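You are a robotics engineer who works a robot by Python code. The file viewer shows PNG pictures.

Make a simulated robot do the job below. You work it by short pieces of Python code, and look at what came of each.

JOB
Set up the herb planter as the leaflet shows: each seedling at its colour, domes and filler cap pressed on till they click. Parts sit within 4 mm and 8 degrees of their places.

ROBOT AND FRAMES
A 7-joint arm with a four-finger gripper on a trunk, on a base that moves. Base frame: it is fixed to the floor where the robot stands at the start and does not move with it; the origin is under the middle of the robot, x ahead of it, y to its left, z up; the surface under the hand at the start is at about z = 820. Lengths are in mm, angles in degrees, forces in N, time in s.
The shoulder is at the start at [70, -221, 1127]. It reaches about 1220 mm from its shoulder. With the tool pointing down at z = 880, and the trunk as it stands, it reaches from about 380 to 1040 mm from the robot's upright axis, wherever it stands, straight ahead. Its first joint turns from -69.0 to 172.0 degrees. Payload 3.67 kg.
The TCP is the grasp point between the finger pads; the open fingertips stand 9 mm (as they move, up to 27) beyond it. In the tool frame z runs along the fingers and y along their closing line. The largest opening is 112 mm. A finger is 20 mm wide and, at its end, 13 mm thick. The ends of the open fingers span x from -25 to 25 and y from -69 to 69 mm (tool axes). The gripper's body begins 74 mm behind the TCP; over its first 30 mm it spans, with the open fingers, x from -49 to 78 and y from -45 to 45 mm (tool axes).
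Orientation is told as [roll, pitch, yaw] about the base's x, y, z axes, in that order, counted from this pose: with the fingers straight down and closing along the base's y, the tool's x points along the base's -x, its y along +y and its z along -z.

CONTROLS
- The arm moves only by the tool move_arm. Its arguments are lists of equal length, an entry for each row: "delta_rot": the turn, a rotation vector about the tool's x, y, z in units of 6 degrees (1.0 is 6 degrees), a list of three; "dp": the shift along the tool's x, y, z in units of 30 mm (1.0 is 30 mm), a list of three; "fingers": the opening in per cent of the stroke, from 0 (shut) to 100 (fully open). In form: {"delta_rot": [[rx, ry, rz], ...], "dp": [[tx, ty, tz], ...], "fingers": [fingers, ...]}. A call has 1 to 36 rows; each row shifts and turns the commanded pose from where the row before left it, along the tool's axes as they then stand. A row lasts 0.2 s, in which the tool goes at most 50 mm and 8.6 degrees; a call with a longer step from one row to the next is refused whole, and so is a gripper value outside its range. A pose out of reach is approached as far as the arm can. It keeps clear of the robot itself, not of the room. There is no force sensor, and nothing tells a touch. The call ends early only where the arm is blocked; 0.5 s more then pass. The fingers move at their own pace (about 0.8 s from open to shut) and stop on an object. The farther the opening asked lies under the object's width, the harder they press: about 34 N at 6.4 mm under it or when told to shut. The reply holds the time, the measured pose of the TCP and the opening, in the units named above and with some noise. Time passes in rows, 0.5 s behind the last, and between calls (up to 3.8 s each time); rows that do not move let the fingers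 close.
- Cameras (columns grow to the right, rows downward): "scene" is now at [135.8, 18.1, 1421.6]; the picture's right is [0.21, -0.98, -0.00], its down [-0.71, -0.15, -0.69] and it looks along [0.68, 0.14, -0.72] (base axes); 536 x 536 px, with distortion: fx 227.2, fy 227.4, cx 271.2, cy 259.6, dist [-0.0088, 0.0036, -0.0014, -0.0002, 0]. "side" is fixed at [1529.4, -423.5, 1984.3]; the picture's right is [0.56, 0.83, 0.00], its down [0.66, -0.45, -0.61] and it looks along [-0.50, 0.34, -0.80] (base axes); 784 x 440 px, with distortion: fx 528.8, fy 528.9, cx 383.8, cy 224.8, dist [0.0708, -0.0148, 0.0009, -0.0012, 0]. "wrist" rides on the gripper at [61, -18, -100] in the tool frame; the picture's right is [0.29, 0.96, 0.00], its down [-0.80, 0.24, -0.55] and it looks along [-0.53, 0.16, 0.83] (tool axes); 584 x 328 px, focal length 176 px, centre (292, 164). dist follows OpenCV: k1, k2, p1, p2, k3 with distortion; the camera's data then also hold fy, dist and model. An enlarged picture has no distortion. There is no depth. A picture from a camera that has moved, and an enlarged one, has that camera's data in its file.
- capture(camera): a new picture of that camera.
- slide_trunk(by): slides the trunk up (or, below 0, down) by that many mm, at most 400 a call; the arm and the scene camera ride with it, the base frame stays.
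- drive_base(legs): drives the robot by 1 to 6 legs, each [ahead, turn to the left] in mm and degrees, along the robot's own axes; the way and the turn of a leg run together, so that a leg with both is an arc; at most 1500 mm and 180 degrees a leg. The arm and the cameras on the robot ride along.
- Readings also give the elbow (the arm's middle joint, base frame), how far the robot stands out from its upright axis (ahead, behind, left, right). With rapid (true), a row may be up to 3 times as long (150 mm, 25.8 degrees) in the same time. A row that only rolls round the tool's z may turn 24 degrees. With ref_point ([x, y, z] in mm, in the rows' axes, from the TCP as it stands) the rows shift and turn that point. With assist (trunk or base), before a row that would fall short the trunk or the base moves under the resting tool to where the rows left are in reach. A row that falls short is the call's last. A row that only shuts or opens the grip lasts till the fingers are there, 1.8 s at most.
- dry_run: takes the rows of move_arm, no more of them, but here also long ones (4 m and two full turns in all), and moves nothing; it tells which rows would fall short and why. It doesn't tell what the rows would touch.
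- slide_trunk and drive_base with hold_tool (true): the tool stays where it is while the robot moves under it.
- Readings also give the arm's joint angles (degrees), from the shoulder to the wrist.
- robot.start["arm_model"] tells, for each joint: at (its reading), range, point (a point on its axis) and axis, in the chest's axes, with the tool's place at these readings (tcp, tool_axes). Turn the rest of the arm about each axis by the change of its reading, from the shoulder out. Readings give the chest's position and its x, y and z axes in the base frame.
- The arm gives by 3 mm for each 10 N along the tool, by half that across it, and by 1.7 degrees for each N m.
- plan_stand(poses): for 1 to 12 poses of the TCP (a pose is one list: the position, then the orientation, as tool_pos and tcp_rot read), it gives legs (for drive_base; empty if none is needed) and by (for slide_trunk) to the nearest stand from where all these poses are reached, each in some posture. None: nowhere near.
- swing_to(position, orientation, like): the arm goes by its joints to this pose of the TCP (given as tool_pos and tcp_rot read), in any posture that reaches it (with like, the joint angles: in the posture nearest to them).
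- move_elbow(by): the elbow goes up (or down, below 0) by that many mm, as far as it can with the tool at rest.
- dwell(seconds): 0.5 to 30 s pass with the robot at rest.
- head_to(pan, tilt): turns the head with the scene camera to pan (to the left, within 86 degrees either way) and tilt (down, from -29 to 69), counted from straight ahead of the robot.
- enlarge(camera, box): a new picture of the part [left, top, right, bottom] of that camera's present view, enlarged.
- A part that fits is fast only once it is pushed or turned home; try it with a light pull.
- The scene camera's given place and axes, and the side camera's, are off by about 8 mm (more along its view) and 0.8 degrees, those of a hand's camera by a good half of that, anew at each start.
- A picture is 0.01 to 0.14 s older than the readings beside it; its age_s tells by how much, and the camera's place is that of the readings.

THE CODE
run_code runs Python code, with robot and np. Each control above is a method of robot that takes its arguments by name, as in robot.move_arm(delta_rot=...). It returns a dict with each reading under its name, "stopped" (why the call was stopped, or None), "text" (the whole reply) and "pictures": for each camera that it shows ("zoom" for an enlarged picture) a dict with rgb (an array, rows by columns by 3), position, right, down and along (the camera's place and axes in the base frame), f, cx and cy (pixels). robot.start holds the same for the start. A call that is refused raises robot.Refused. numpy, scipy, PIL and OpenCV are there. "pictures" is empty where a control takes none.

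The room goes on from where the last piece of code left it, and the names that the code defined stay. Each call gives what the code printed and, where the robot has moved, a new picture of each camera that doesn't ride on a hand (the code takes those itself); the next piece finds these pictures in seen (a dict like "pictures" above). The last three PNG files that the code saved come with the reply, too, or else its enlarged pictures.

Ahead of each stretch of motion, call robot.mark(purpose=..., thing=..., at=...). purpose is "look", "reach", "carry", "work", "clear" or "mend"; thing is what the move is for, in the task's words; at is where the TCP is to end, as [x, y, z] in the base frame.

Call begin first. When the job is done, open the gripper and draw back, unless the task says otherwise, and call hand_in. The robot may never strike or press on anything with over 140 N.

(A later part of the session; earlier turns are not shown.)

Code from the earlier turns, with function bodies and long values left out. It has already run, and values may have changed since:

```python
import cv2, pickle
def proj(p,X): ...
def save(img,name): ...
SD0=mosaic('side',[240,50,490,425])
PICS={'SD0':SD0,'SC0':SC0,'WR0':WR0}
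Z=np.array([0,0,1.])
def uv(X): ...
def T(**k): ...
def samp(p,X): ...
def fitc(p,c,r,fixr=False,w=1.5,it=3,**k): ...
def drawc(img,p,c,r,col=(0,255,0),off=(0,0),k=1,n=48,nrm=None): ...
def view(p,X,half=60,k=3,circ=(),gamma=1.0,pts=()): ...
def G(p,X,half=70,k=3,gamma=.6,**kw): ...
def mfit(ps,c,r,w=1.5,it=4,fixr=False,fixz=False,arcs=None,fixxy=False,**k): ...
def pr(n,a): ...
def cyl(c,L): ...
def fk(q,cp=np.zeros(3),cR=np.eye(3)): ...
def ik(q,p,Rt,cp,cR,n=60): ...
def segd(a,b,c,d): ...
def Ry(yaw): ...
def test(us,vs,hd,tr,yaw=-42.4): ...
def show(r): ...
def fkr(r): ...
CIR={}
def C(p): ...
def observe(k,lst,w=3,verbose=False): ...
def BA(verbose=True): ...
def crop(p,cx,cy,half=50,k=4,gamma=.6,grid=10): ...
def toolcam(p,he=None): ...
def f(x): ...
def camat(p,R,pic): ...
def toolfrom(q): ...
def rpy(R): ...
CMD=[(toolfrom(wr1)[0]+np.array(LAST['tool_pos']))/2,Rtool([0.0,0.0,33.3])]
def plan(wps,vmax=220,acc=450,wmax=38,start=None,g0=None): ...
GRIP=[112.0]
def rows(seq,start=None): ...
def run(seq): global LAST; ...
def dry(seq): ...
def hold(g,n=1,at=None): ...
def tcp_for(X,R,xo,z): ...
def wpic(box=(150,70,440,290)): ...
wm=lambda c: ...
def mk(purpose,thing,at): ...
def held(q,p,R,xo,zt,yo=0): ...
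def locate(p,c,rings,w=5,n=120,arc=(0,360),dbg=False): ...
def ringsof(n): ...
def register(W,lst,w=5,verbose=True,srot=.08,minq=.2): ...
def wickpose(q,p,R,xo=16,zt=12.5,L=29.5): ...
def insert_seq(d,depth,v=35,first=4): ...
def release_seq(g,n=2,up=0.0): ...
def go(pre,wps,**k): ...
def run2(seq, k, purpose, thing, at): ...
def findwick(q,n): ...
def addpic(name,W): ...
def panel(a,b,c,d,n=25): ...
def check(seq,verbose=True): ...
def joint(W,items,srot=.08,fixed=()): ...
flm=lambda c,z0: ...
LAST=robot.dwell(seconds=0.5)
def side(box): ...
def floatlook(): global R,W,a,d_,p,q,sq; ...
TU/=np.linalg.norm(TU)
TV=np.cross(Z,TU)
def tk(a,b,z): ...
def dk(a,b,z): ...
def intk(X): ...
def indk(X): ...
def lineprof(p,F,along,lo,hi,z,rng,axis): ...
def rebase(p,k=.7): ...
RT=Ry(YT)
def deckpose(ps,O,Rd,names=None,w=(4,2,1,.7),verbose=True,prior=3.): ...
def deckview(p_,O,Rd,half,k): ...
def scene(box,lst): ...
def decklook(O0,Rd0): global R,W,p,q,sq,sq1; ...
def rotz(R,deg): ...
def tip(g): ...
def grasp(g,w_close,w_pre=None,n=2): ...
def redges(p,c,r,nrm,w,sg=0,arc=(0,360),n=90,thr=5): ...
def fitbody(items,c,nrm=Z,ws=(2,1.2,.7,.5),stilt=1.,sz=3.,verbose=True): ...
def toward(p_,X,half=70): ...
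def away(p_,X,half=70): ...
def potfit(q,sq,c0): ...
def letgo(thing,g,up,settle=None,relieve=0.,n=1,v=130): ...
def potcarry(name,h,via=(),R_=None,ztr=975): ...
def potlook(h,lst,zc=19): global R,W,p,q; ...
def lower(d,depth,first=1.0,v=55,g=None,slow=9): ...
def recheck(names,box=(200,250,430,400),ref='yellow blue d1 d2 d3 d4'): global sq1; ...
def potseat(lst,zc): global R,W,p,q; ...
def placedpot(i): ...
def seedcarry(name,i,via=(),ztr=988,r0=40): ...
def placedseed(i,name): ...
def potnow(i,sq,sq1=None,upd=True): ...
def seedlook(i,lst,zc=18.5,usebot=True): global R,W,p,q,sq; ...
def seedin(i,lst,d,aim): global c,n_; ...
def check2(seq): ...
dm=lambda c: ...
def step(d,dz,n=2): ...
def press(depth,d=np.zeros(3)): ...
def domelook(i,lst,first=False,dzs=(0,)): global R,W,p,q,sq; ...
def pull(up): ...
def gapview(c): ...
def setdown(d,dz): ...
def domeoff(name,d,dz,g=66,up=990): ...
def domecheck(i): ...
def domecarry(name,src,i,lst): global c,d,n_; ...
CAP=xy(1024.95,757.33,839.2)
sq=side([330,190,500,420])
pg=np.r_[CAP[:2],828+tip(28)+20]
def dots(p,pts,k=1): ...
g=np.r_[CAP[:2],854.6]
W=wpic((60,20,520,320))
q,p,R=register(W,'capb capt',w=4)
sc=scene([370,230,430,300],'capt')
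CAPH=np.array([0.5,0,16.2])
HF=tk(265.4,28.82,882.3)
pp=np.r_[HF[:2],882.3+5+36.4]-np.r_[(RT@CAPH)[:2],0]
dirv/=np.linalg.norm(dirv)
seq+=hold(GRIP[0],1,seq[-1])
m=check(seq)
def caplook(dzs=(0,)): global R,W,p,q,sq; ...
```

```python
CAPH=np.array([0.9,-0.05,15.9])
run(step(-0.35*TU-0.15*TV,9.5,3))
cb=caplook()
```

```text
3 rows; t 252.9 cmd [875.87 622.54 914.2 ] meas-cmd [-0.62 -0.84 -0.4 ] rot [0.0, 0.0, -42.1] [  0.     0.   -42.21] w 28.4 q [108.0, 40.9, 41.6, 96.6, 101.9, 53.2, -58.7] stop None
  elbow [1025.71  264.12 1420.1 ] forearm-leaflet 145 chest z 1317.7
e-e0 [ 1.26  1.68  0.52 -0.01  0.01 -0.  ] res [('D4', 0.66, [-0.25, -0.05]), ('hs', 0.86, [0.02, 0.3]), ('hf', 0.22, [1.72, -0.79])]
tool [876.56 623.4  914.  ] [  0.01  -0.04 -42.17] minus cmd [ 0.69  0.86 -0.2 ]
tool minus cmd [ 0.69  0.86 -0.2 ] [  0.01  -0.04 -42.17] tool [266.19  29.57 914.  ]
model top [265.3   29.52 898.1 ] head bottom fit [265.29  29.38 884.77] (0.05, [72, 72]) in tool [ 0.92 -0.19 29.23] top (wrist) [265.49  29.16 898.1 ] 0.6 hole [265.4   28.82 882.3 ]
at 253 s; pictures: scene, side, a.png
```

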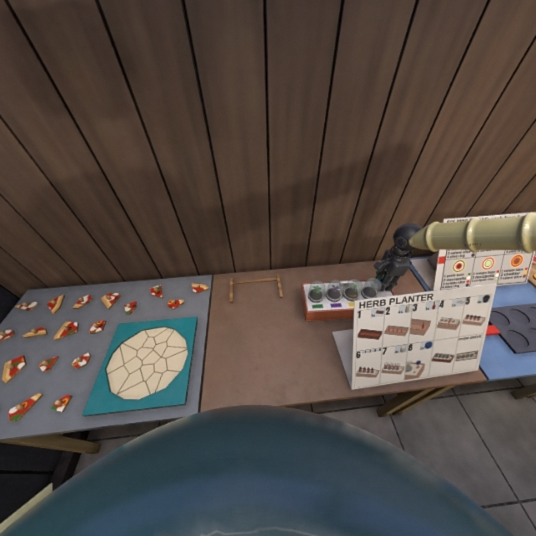

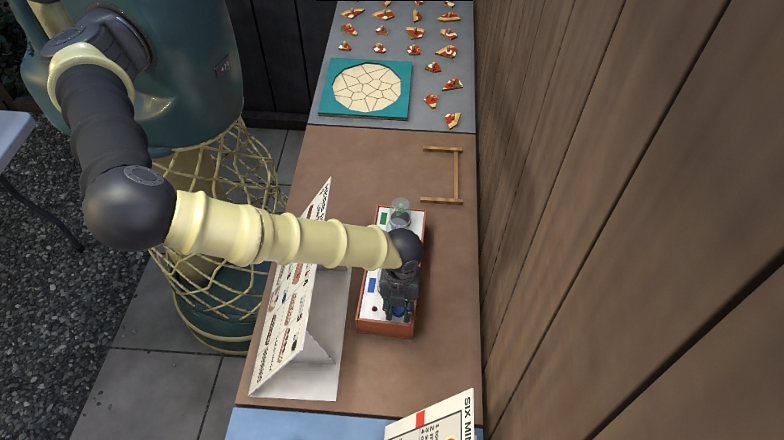

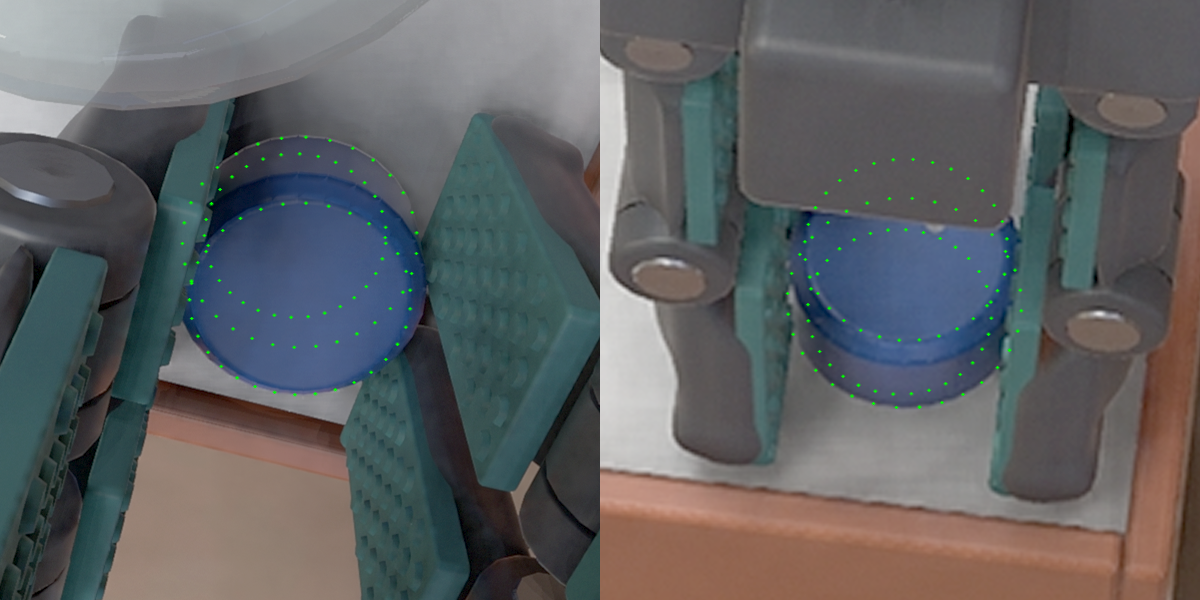

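```python
def caplook():
    global W,q,p,R,sq
    W=wpic((60,0,520,320));q,p,R=register(W,'D4 hs',w=3,verbose=True);print('tool minus cmd',uv(p-CMD[0]),rpy(R),'tool',intk(p))
    pq=proj(SD0|dict(f=528.8,cx=383.8,cy=224.8),HF)[0];sq=side([pq[0]-65,pq[1]-50,pq[0]+65,pq[1]+33])
    c0=p+R@CAPH
    a=mfit([q,sq],c0-14.2*Z,15,w=1.5,fixr=True,sign=0,thr=3,arcs=[toward(q,c0,50),toward(sq,c0,45)]);cb=a[0]
    b=locate(q,c0,[(12.9,0)],w=1.5)
    print('model top',intk(c0),'head bottom fit',intk(cb),a[2:],'in tool',R.T@(cb-p),'top (wrist)',intk(b[0]),round(b[1],2),'hole',intk(HF))
    h=locate(sq,CIR['hs'][0],ringsof('hs'),w=3,arc=(-90,90));print('stem hole (side)',intk(h[0]),round(h[1],2),'was',intk(CIR['hs'][0]))
    cc=[(cb,15),(cb+14.2*Z,12.9),(HF,11.8),(CIR['hs'][0],CIR['hs'][1])]
    save(np.hstack([view(q,c0,300,1,circ=cc,gamma=.6),view(sq,cb-20*TV,150,2,circ=cc,gamma=.6)]),'a.png');return cb
cb=caplook();sq_before=sq
mk('work','filler cap',np.r_[CMD[0][:2],912])
press(11.3,-0.3*TV)
cb=caplook();sq_pressed=sq
```

```text
e-e0 [ 1.09  1.66  0.51 -0.02 -0.01  0.02] res [('D4', 0.64, [-0.07, -0.13]), ('hs', 0.86, [0.01, 0.11])]
tool [876.59 623.2  913.99] [  0.01  -0.04 -42.2 ] minus cmd [ 0.72  0.66 -0.21]
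tool minus cmd [ 0.72  0.66 -0.21] [  0.01  -0.04 -42.2 ] tool [266.23  29.37 913.99]
model top [265.35  29.32 898.09] head bottom fit [265.33  29.37 884.78] (0.05, [71, 72]) in tool [ 0.93 -0.   29.21] top (wrist) [265.52  28.97 898.09] 0.62 hole [265.4   28.82 882.3 ]
stem hole (side) [265.53 -27.02 882.3 ] 1.0 was [265.18 -27.2  882.3 ]
4 rows; t 253.8 cmd [875.86 622.24 902.9 ] meas-cmd [-0.24  0.27 10.3 ] rot [0.1, -0.1, -42.2] [  0.     0.   -42.21] w 28.4 q [107.7, 40.8, 41.6, 96.3, 101.8, 52.9, -58.7] stop None
  elbow [1027.24  264.46 1415.6 ] forearm-leaflet 143 chest z 1318.0
e-e0 [ 0.25 -0.29  0.54  0.   -0.01  0.02] res [('D4', 0.57, [-0.09, -0.09]), ('hs', 0.85, [0.09, 0.06])]
tool [876.38 622.73 912.31] [  0.09  -0.1  -42.24] minus cmd [0.52 0.49 9.41]
tool minus cmd [0.52 0.49 9.41] [  0.09  -0.1  -42.24] tool [266.04  28.89 912.31]
model top [265.17  28.86 896.41] head bottom fit [265.35  28.94 882.81] (0.05, [72, 72]) in tool [ 0.74  0.01 29.51] top (wrist) [265.59  28.69 896.41] 0.54 hole [265.4   28.82 882.3 ]
stem hole (side) [265.44 -26.99 882.3 ] 1.0 was [265.18 -27.2  882.3 ]
at 254 s; pictures: scene, side, a.png
```

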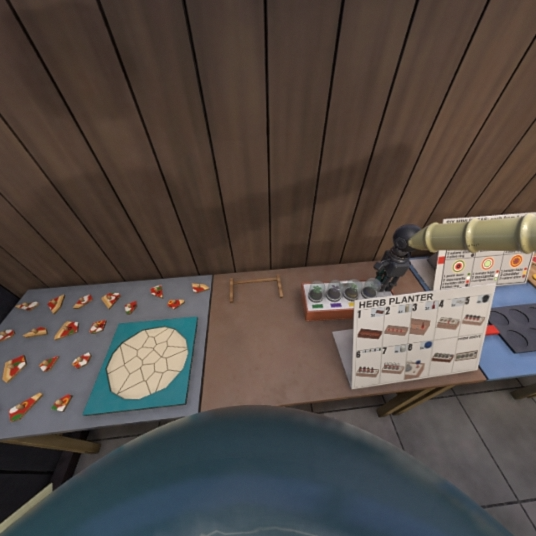

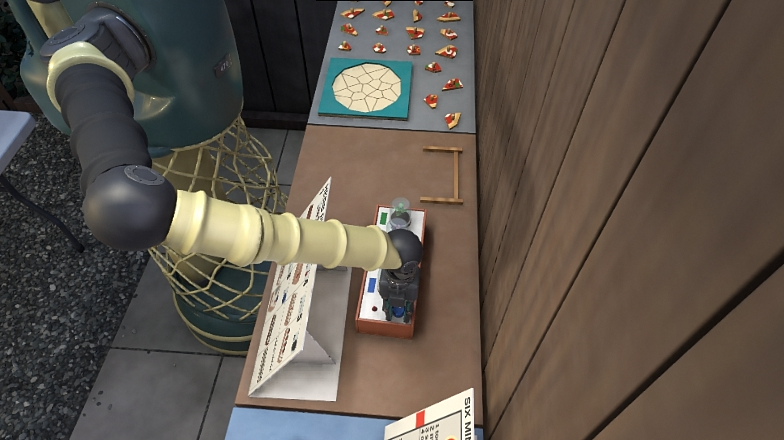

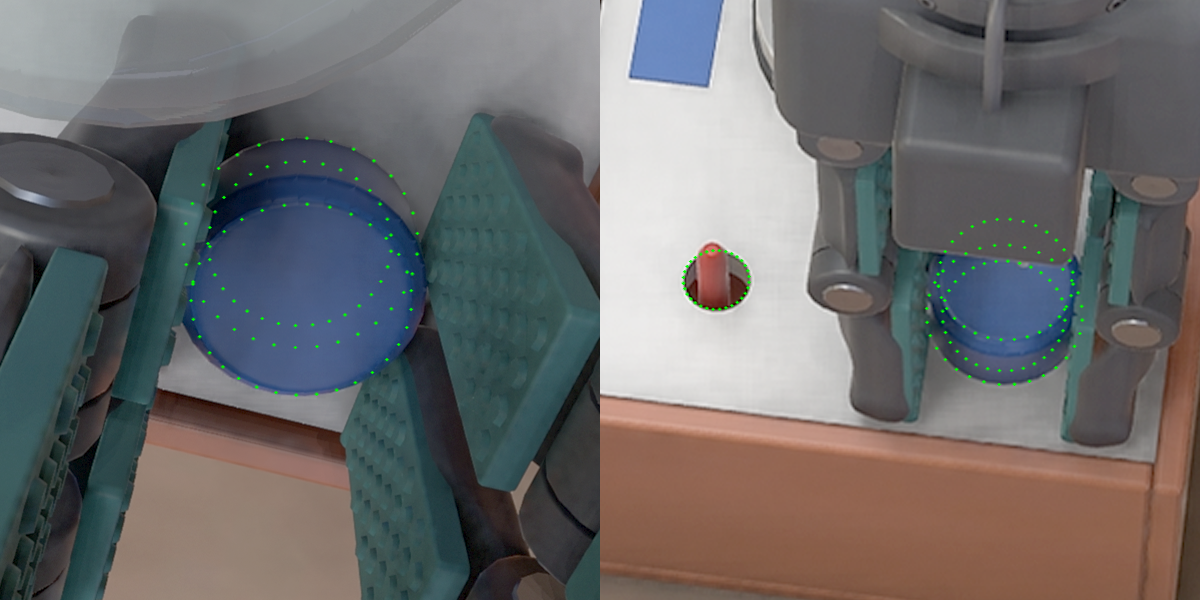

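```python
pull(9.4+4.0)
cb=caplook();sq_pull=sq
X=tk(280,-5,882.3)
save(np.hstack([view(sq_pressed,X,170,2,gamma=.7),view(sq_pull,X,170,2,gamma=.7)]),'b.png')
```

```text
3 rows; t 254.9 cmd [875.86 622.24 916.3 ] meas-cmd [-1.14  1.22 -1.5 ] rot [0.0, -0.2, -42.1] [  0.     0.   -42.21] w 28.4 q [108.2, 40.9, 41.4, 96.9, 101.7, 53.2, -58.3] stop None
  elbow [1027.12  261.92 1419.  ] forearm-leaflet 145 chest z 1318.0
e-e0 [ 0.26 -0.82  2.22  0.01  0.    0.02] res [('D4', 0.55, [-0.14, -0.03]), ('hs', 0.82, [0.18, -0.01])]
tool [876.31 622.77 912.43] [  0.01  -0.22 -42.23] minus cmd [ 0.45  0.53 -3.87]
tool minus cmd [ 0.45  0.53 -3.87] [  0.01  -0.22 -42.23] tool [265.98  28.92 912.43]
model top [265.14  28.87 896.53] head bottom fit [264.86  28.84 884.39] (0.05, [72, 72]) in tool [ 1.23 -0.08 28.04] top (wrist) [265.55  28.82 896.53] 0.59 hole [265.4   28.82 882.3 ]
stem hole (side) [264.13 -27.2  882.3 ] 1.0 was [265.18 -27.2  882.3 ]
at 255 s; pictures: scene, side, a.png, b.png
```

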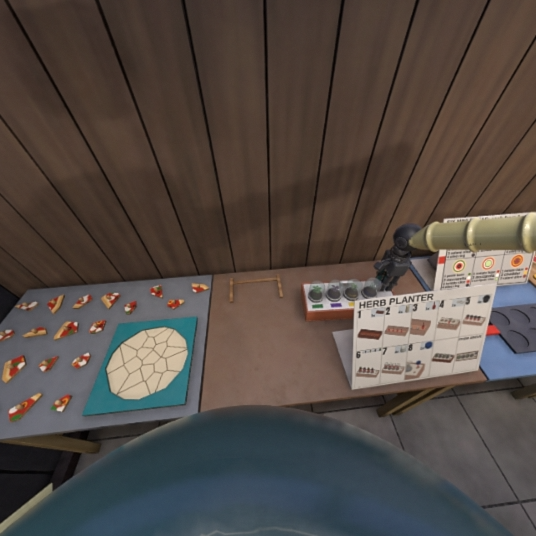

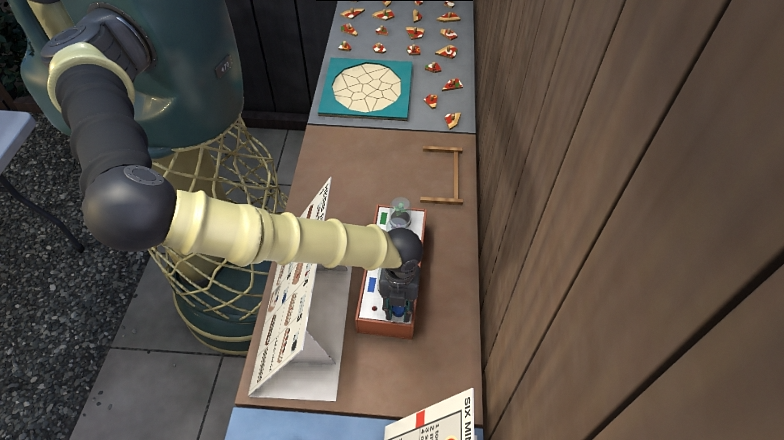

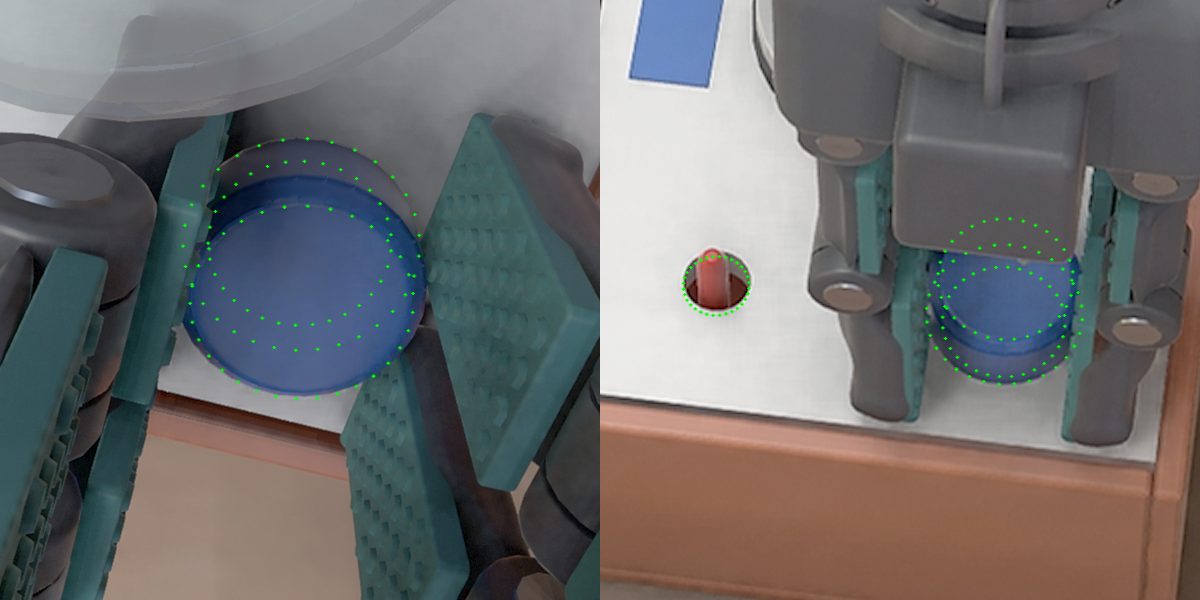

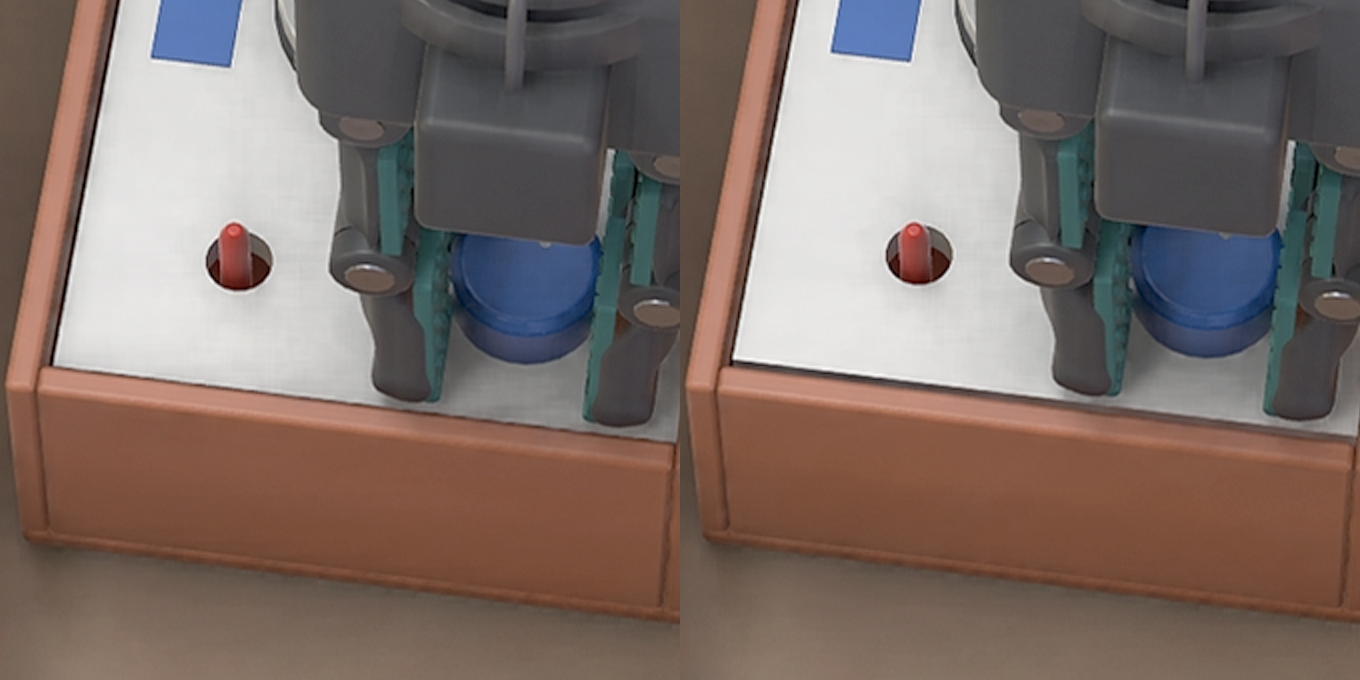

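```python
c0=CMD[0].copy();c1=c0-4.6*Z
pre=[(c0-2.5*Z,RT,GRIP[0]),(c1,RT,GRIP[0]),(c1,RT,36),(c1+0.8*Z,RT,36)]
end=np.r_[(c1+25*TU+15*TV)[:2],1075]
tail=plan([dict(p=np.r_[c1[:2],990],v=130,r=15,g=37),dict(p=end,g=112)],start=(pre[-1][0],RT),g0=36)
seq=pre+tail+hold(112,2,tail[-1])
print(check(seq),[intk(s_[0]).round(0).tolist()+[round(s_[2])] for s_ in seq])
print(rows(seq)['fingers'])
assert min(check(seq,False))>25
mk('clear','filler cap',end)
run(seq)
sq=side([330,190,470,350]);sq1=scene([280,255,410,335],'D1 D2 D3 D4')
W=wpic((0,0,584,328));q,p,R=register(W,'D4 D3 hs',w=4)
save(np.hstack([view(sq,tk(150,0,890),420,1,gamma=.7)]),'a.png')
save(view(sq1,tk(130,0,890),260,3,gamma=.7),'b.png')
save(cv2.resize(q['rgb'],None,fx=1400/q['rgb'].shape[1],fy=1400/q['rgb'].shape[1],interpolation=cv2.INTER_AREA),'c.png')
```

```text
clear: forearm 93 hand 102 wall 122 q [119.  44.  45.  97. 109.  65. -65.] err 0.0
(np.float64(92.51319791051267), np.float64(102.12098317540502), np.float64(121.78335594925579)) [[266.0, 28.0, 914.0, 19], [266.0, 28.0, 912.0, 19], [266.0, 28.0, 912.0, 36], [266.0, 28.0, 912.0, 36], [266.0, 28.0, 920.0, 36], [266.0, 28.0, 940.0, 36], [266.0, 28.0, 964.0, 37], [266.0, 29.0, 987.0, 37], [273.0, 33.0, 1014.0, 59], [283.0, 39.0, 1048.0, 88], [289.0, 42.0, 1068.0, 106], [291.0, 43.0, 1075.0, 112], [291.0, 43.0, 1075.0, 112], [291.0, 43.0, 1075.0, 112]]
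[16.96428571428571, 16.96428571428571, 32.14285714285714, 32.14285714285714, 32.22599482251993, 32.46295930414418, 32.731177451719816, 33.00048921674398, 52.319043965460374, 78.48982439063674, 94.62238632195206, 99.99999999999999, 99.99999999999999, 99.99999999999999]
14 rows; t 258.1 cmd [ 901.61  635.91 1075.  ] meas-cmd [-0.75 -2.1   1.1 ] rot [0.1, -0.2, -42.1] [  0.     0.   -42.21] w 111.6 q [119.5, 44.6, 44.7, 97.2, 109.1, 65.4, -64.4] stop None
  elbow [1036.11  212.6  1489.1 ] forearm-leaflet 267 chest z 1318.1
e-e0 [ 0.2   0.16 -0.06 -0.02  0.02  0.02] res [('D1', 0.76, [0.04, -0.04]), ('D2', 0.76, [-0.11, -0.08]), ('D3', 0.74, [-0.01, 0.1]), ('D4', 0.76, [0.08, 0.04])]
skip D3 0
e-e0 [ 0.36 -0.03  0.89 -0.01 -0.01  0.03] res [('D4', 0.69, [-0.22, -0.1]), ('hs', 0.94, [0.11, 0.05])]
tool [ 901.88  634.4  1075.47] [  0.12  -0.18 -42.18] minus cmd [ 0.28 -1.51  0.47]
at 258 s; pictures: scene, side, a.png, b.png, c.png
```

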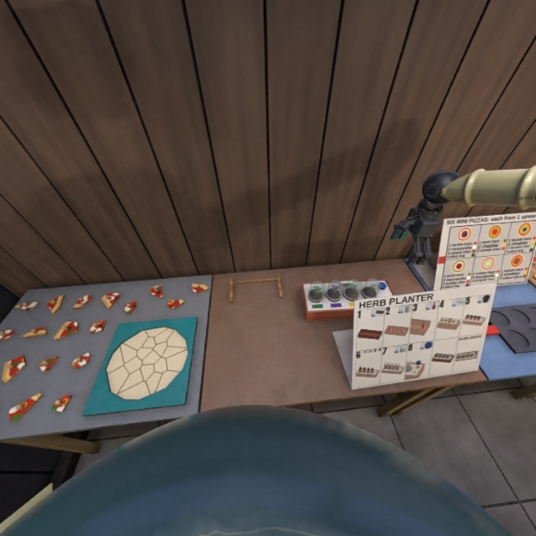

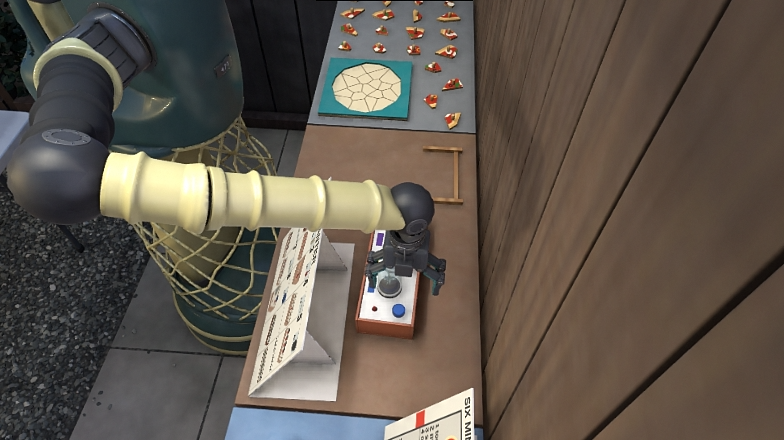

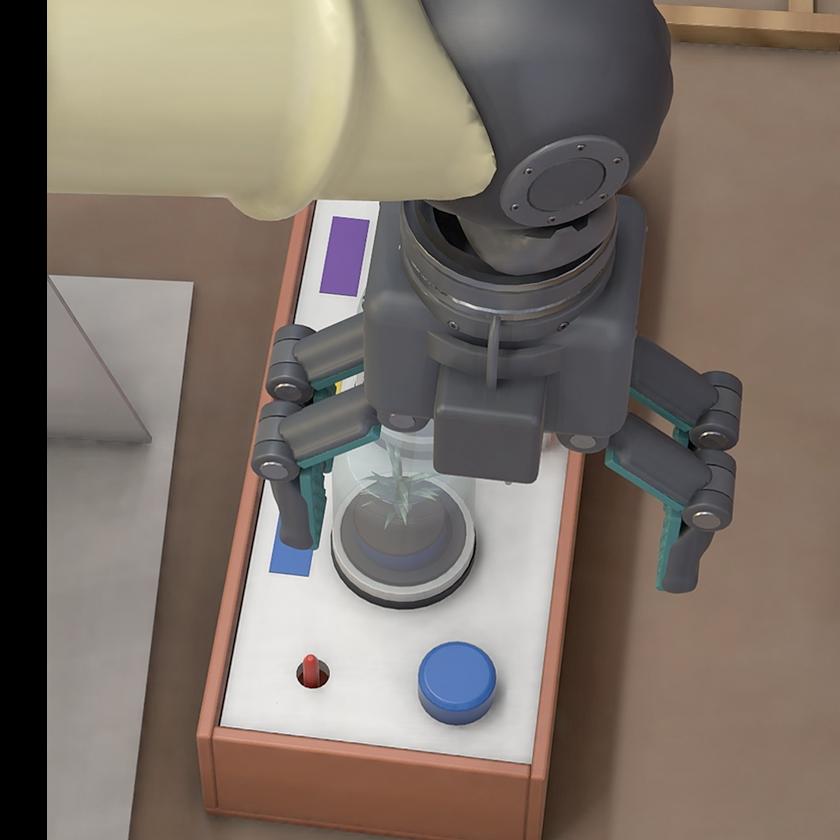

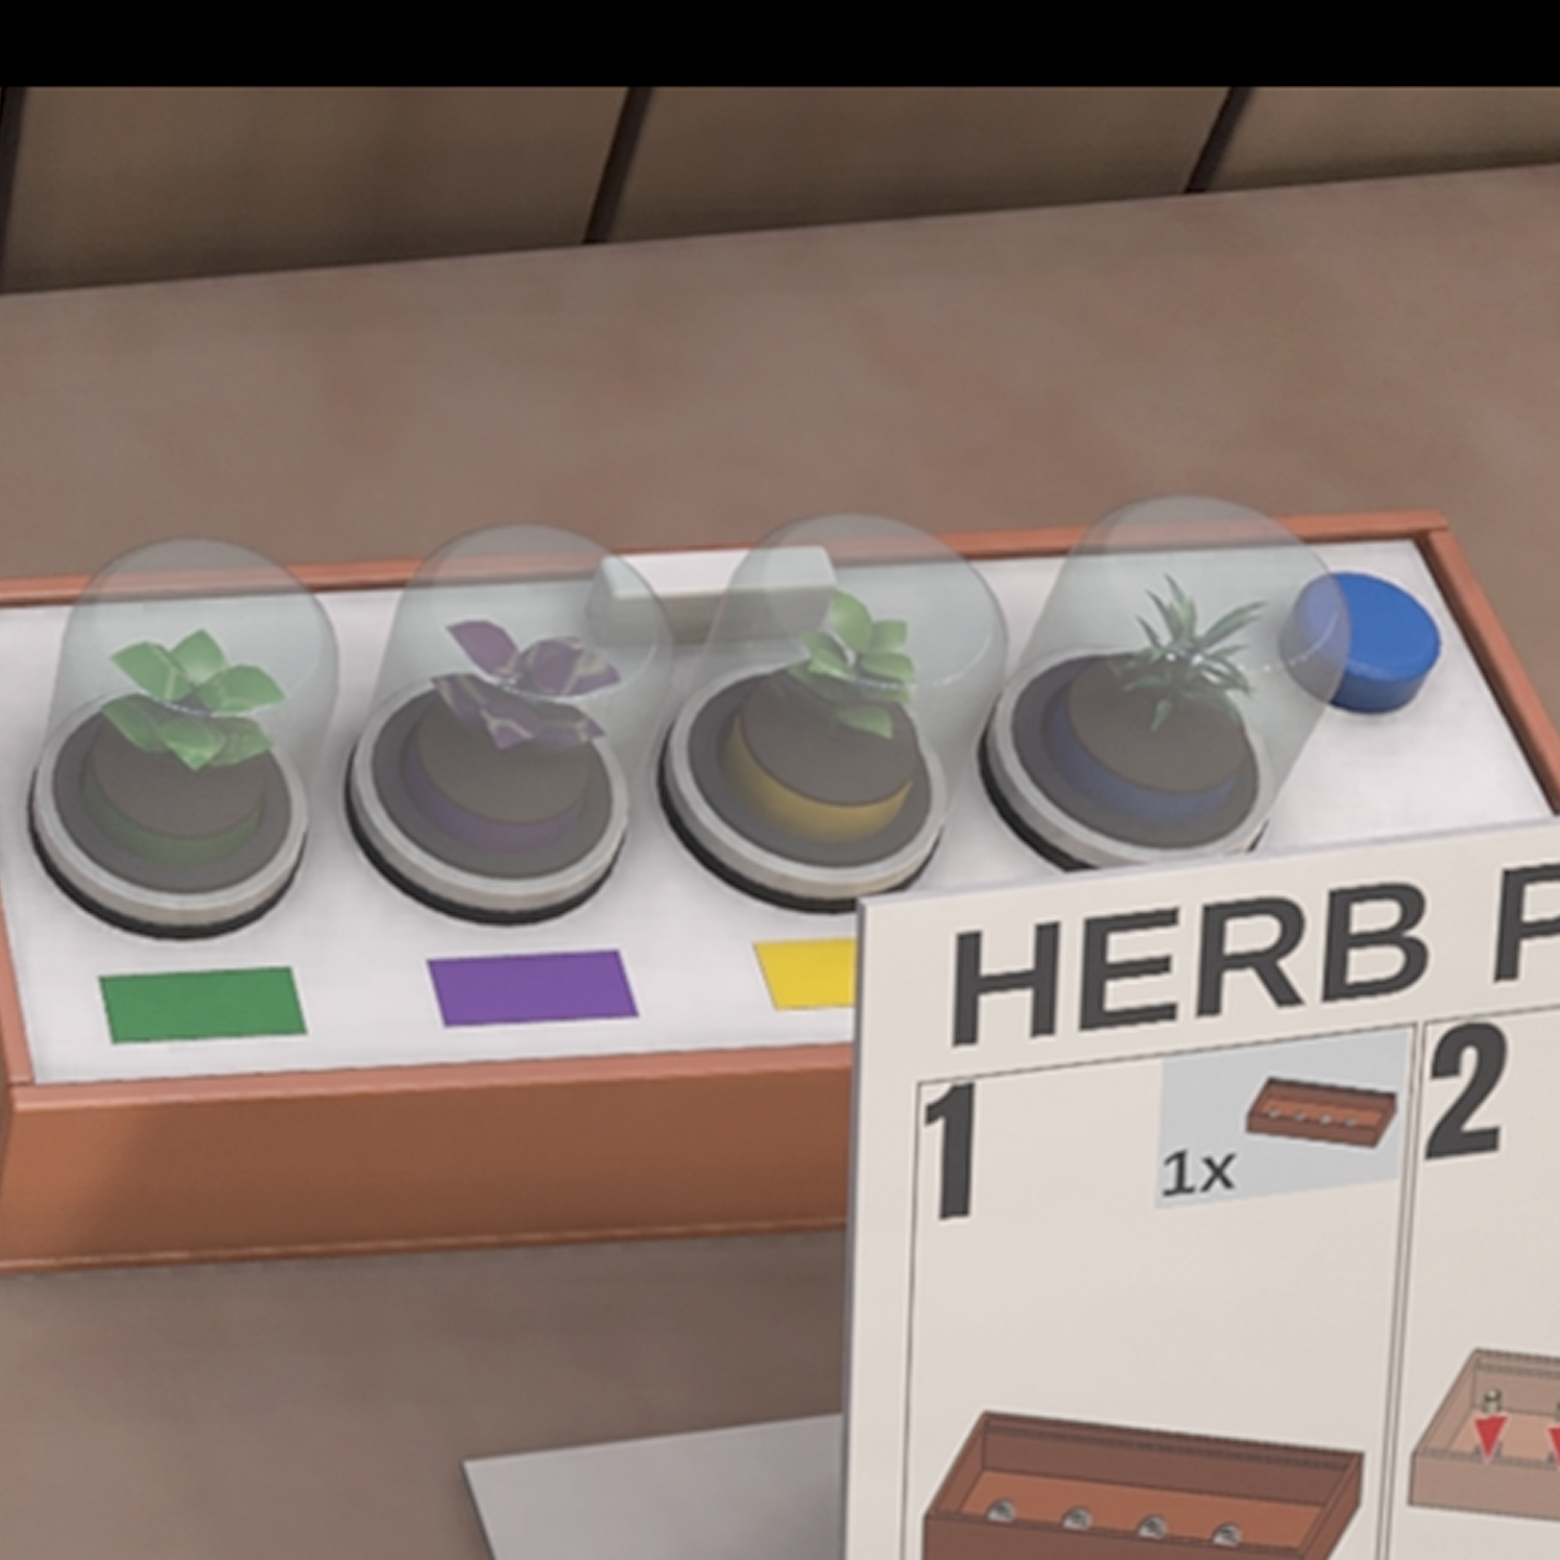

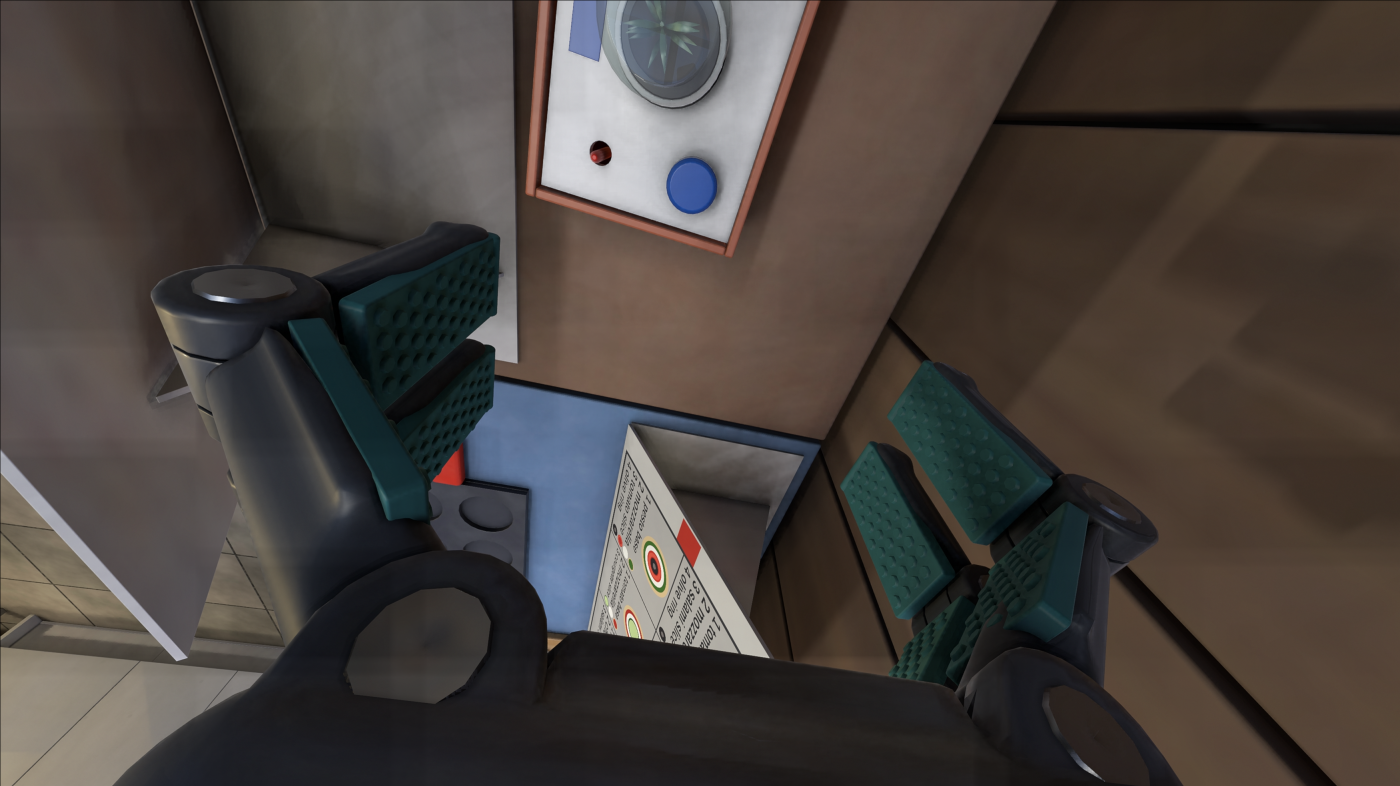

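```python
print({k:(CIR[k][1],CIR[k][2],intk(CIR[k][0]).round(1).tolist()) for k in CIR if k in('green','purple','yellow','blue')})
RS=CIR['blue'][1]
cc=[]
for i,(nm,g0) in enumerate((('green',(0,1.4)),('purple',(67.8,.9)),('yellow',(136.5,0)),('blue',(203.8,-2)))):
    X=tk(*g0,905.8)
    a=locate(sq1,X,[(RS,0)],w=3.5,arc=toward(sq1,X,85));print(nm,'top (scene)',intk(a[0]),round(a[1],2),'nominal',68*i);cc.append((a[0],RS))
    d_=locate(sq1,CIR['D%d'%(i+1)][0],ringsof('D1'),w=2);print('   dome',intk(d_[0]),round(d_[1],2))
X=tk(203.8,-2,905.8);a=mfit([sq,sq1,q],X,RS,w=2.5,fixr=True,sign=0,thr=1.5,arcs=[toward(sq,X,85),toward(sq1,X,85),None]);print('blue 3 views',intk(a[0]),a[1:])
X=HF+14.2*Z;a=mfit([sq,q],X,12.9,w=1.2,fixr=True,sign=0,thr=2);print('cap top',intk(a[0]),a[1:]);
a2=mfit([sq,sq1],HF,15,w=1.5,fixr=True,sign=0,thr=3,arcs=[toward(sq,HF,60),toward(sq1,HF,50)]);print('cap foot',intk(a2[0]),a2[1:])
h=mfit([sq,q],CIR['hs'][0],CIR['hs'][1],w=1.5,fixr=True,sign=1,thr=3,arcs=[(-90,90),None]);print('stem hole',intk(h[0]),h[1:])
domecheck(4)
save(view(sq1,tk(110,0,895),230,3,circ=cc+[(a2[0],15)],gamma=.7),'a.png')
# whole table now against the start
full=side([230,100,500,430]);f0=T(SD0=PICS['SD0']) if False else None
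save(cv2.resize(full['rgb'],None,fx=.55,fy=.55,interpolation=cv2.INTER_AREA),'b.png')
print(LAST['width'],LAST['tool_pos'])
```

```text
{'yellow': (18.15, 'seed', [-341.6, -199.4, 867.6]), 'blue': (18.15, 'seed', [-192.6, -132.1, 867.6]), 'green': (18.15, 'seed', [-11.2, -150.1, 867.6]), 'purple': (18.15, 'seed', [425.6, -21.6, 867.6])}
green top (scene) [ -0.37   0.99 905.8 ] 0.62 nominal 0
   dome [ -0.11   1.31 893.45] 0.78
purple top (scene) [ 68.09  -0.05 905.8 ] 0.6 nominal 68
   dome [ 67.65   0.85 893.42] 0.76
yellow top (scene) [135.89  -0.59 905.8 ] 0.86 nominal 136
   dome [134.87  -0.17 893.33] 0.75
blue top (scene) [205.48  -0.86 905.8 ] 0.57 nominal 204
   dome [204.46   0.11 893.38] 0.76
blue 3 views [205.24  -1.18 906.29] (18.15, 0.06, [66, 58, 47])
cap top [265.58  28.6  896.96] (12.9, 0.15, [52, 47])
cap foot [265.33  28.94 882.66] (15.0, 0.05, [72, 72])
stem hole [265.32 -27.11 881.83] (6.37, 0.05, [72, 72])
dome 4 [204.29   0.13 893.34] (0.05, [72, 72]) foot [204.27   0.24 882.6 ] 0.98
111.6 [1098.7, -78.2, 1076.1]
at 258 s; pictures: a.png, b.png
```

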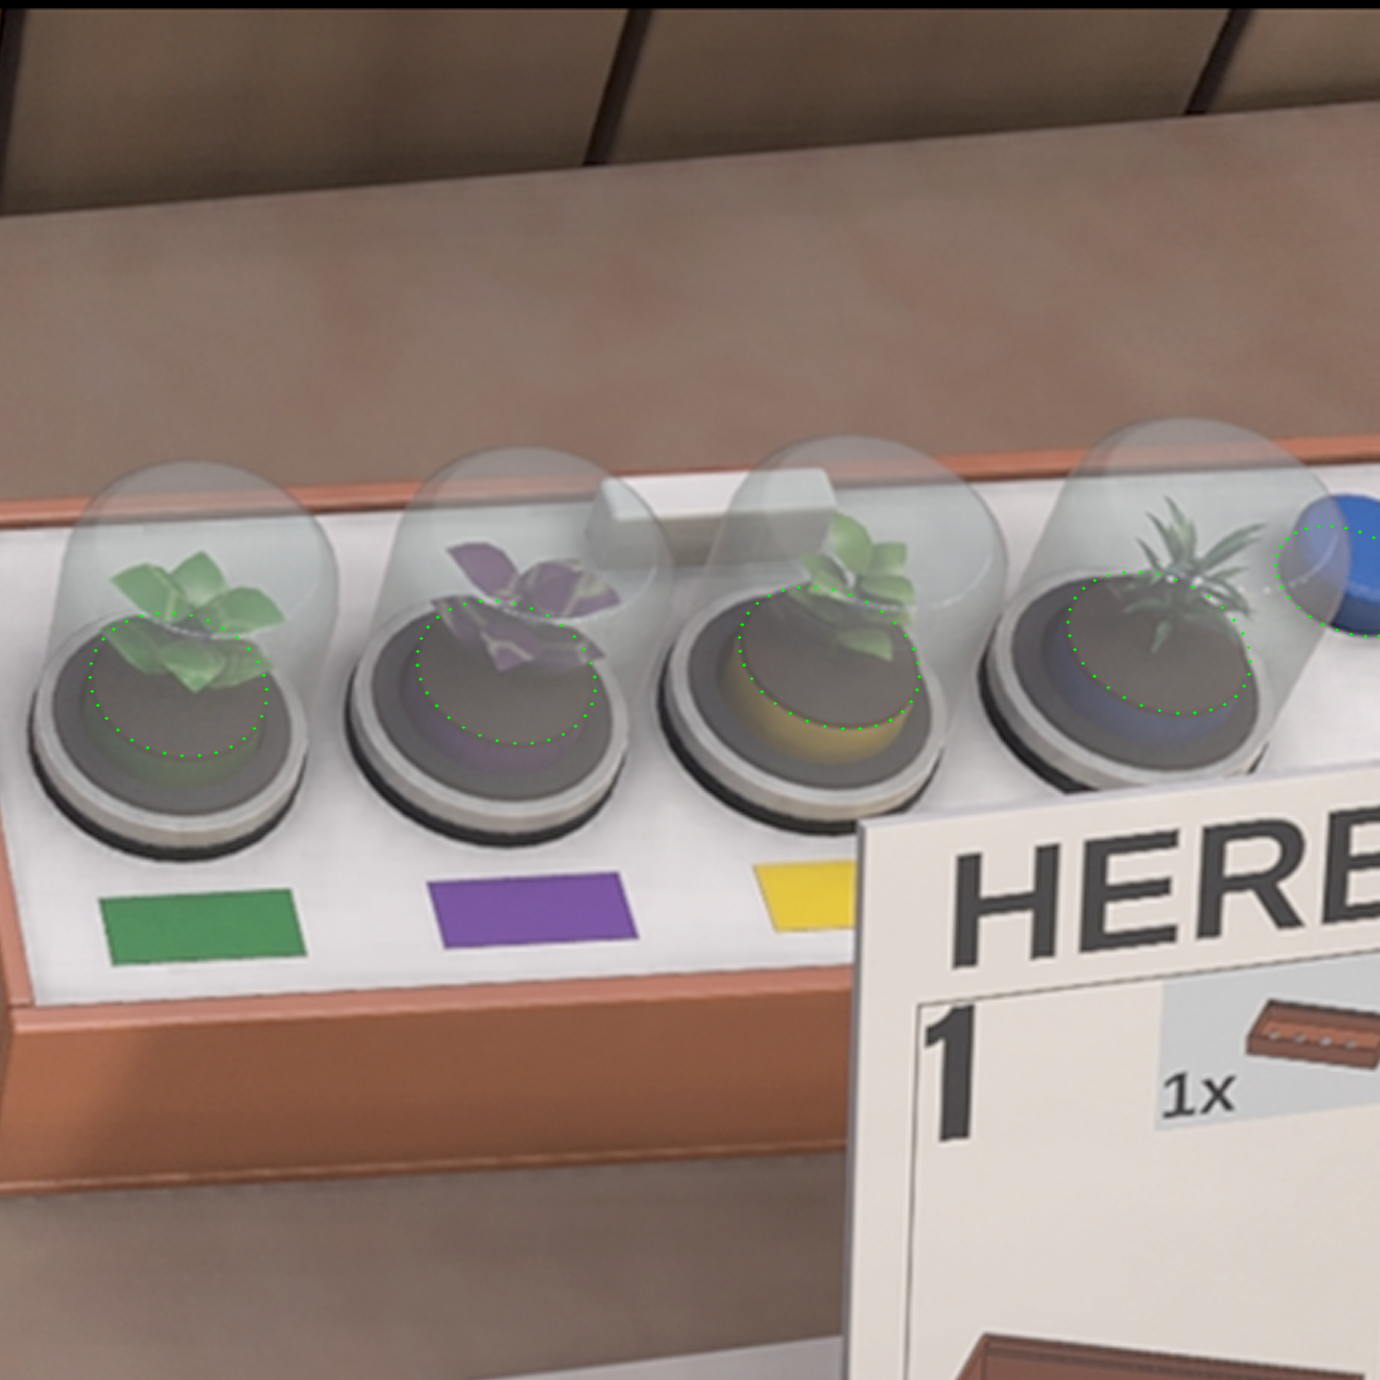

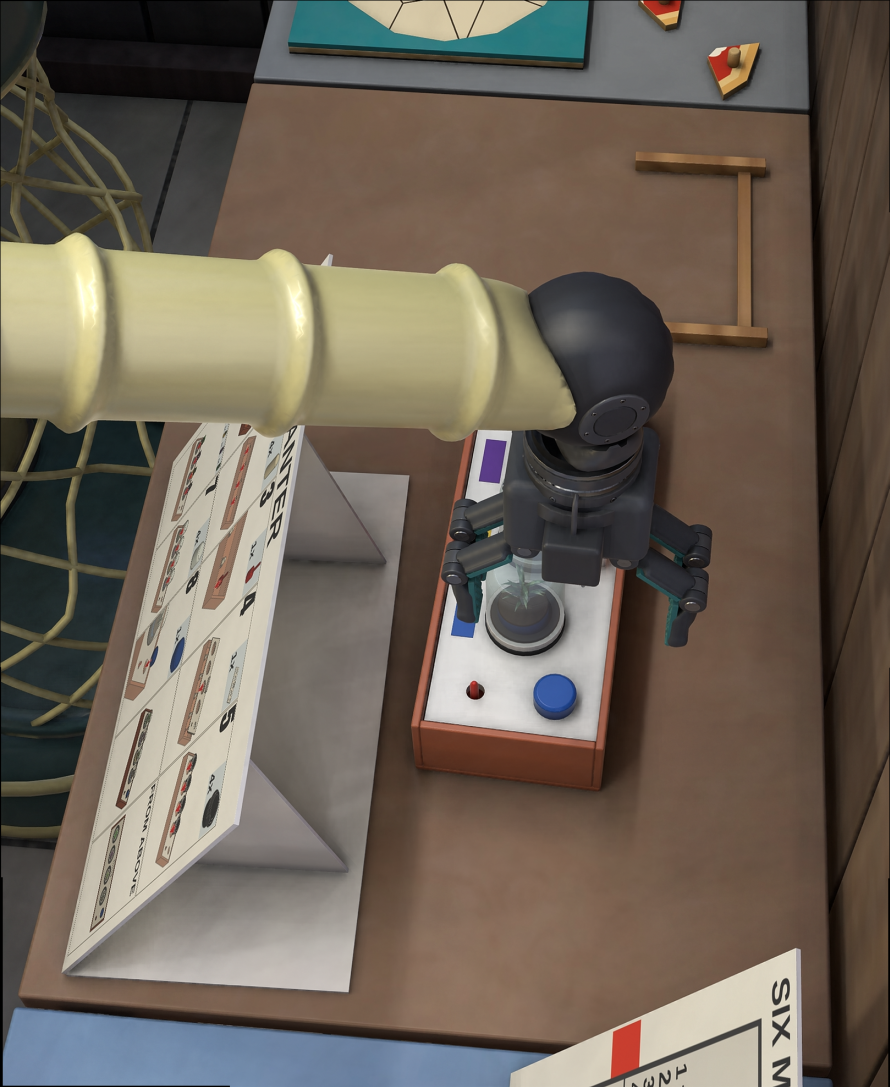

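Request:
hand_in()

```text
Handed in.
```

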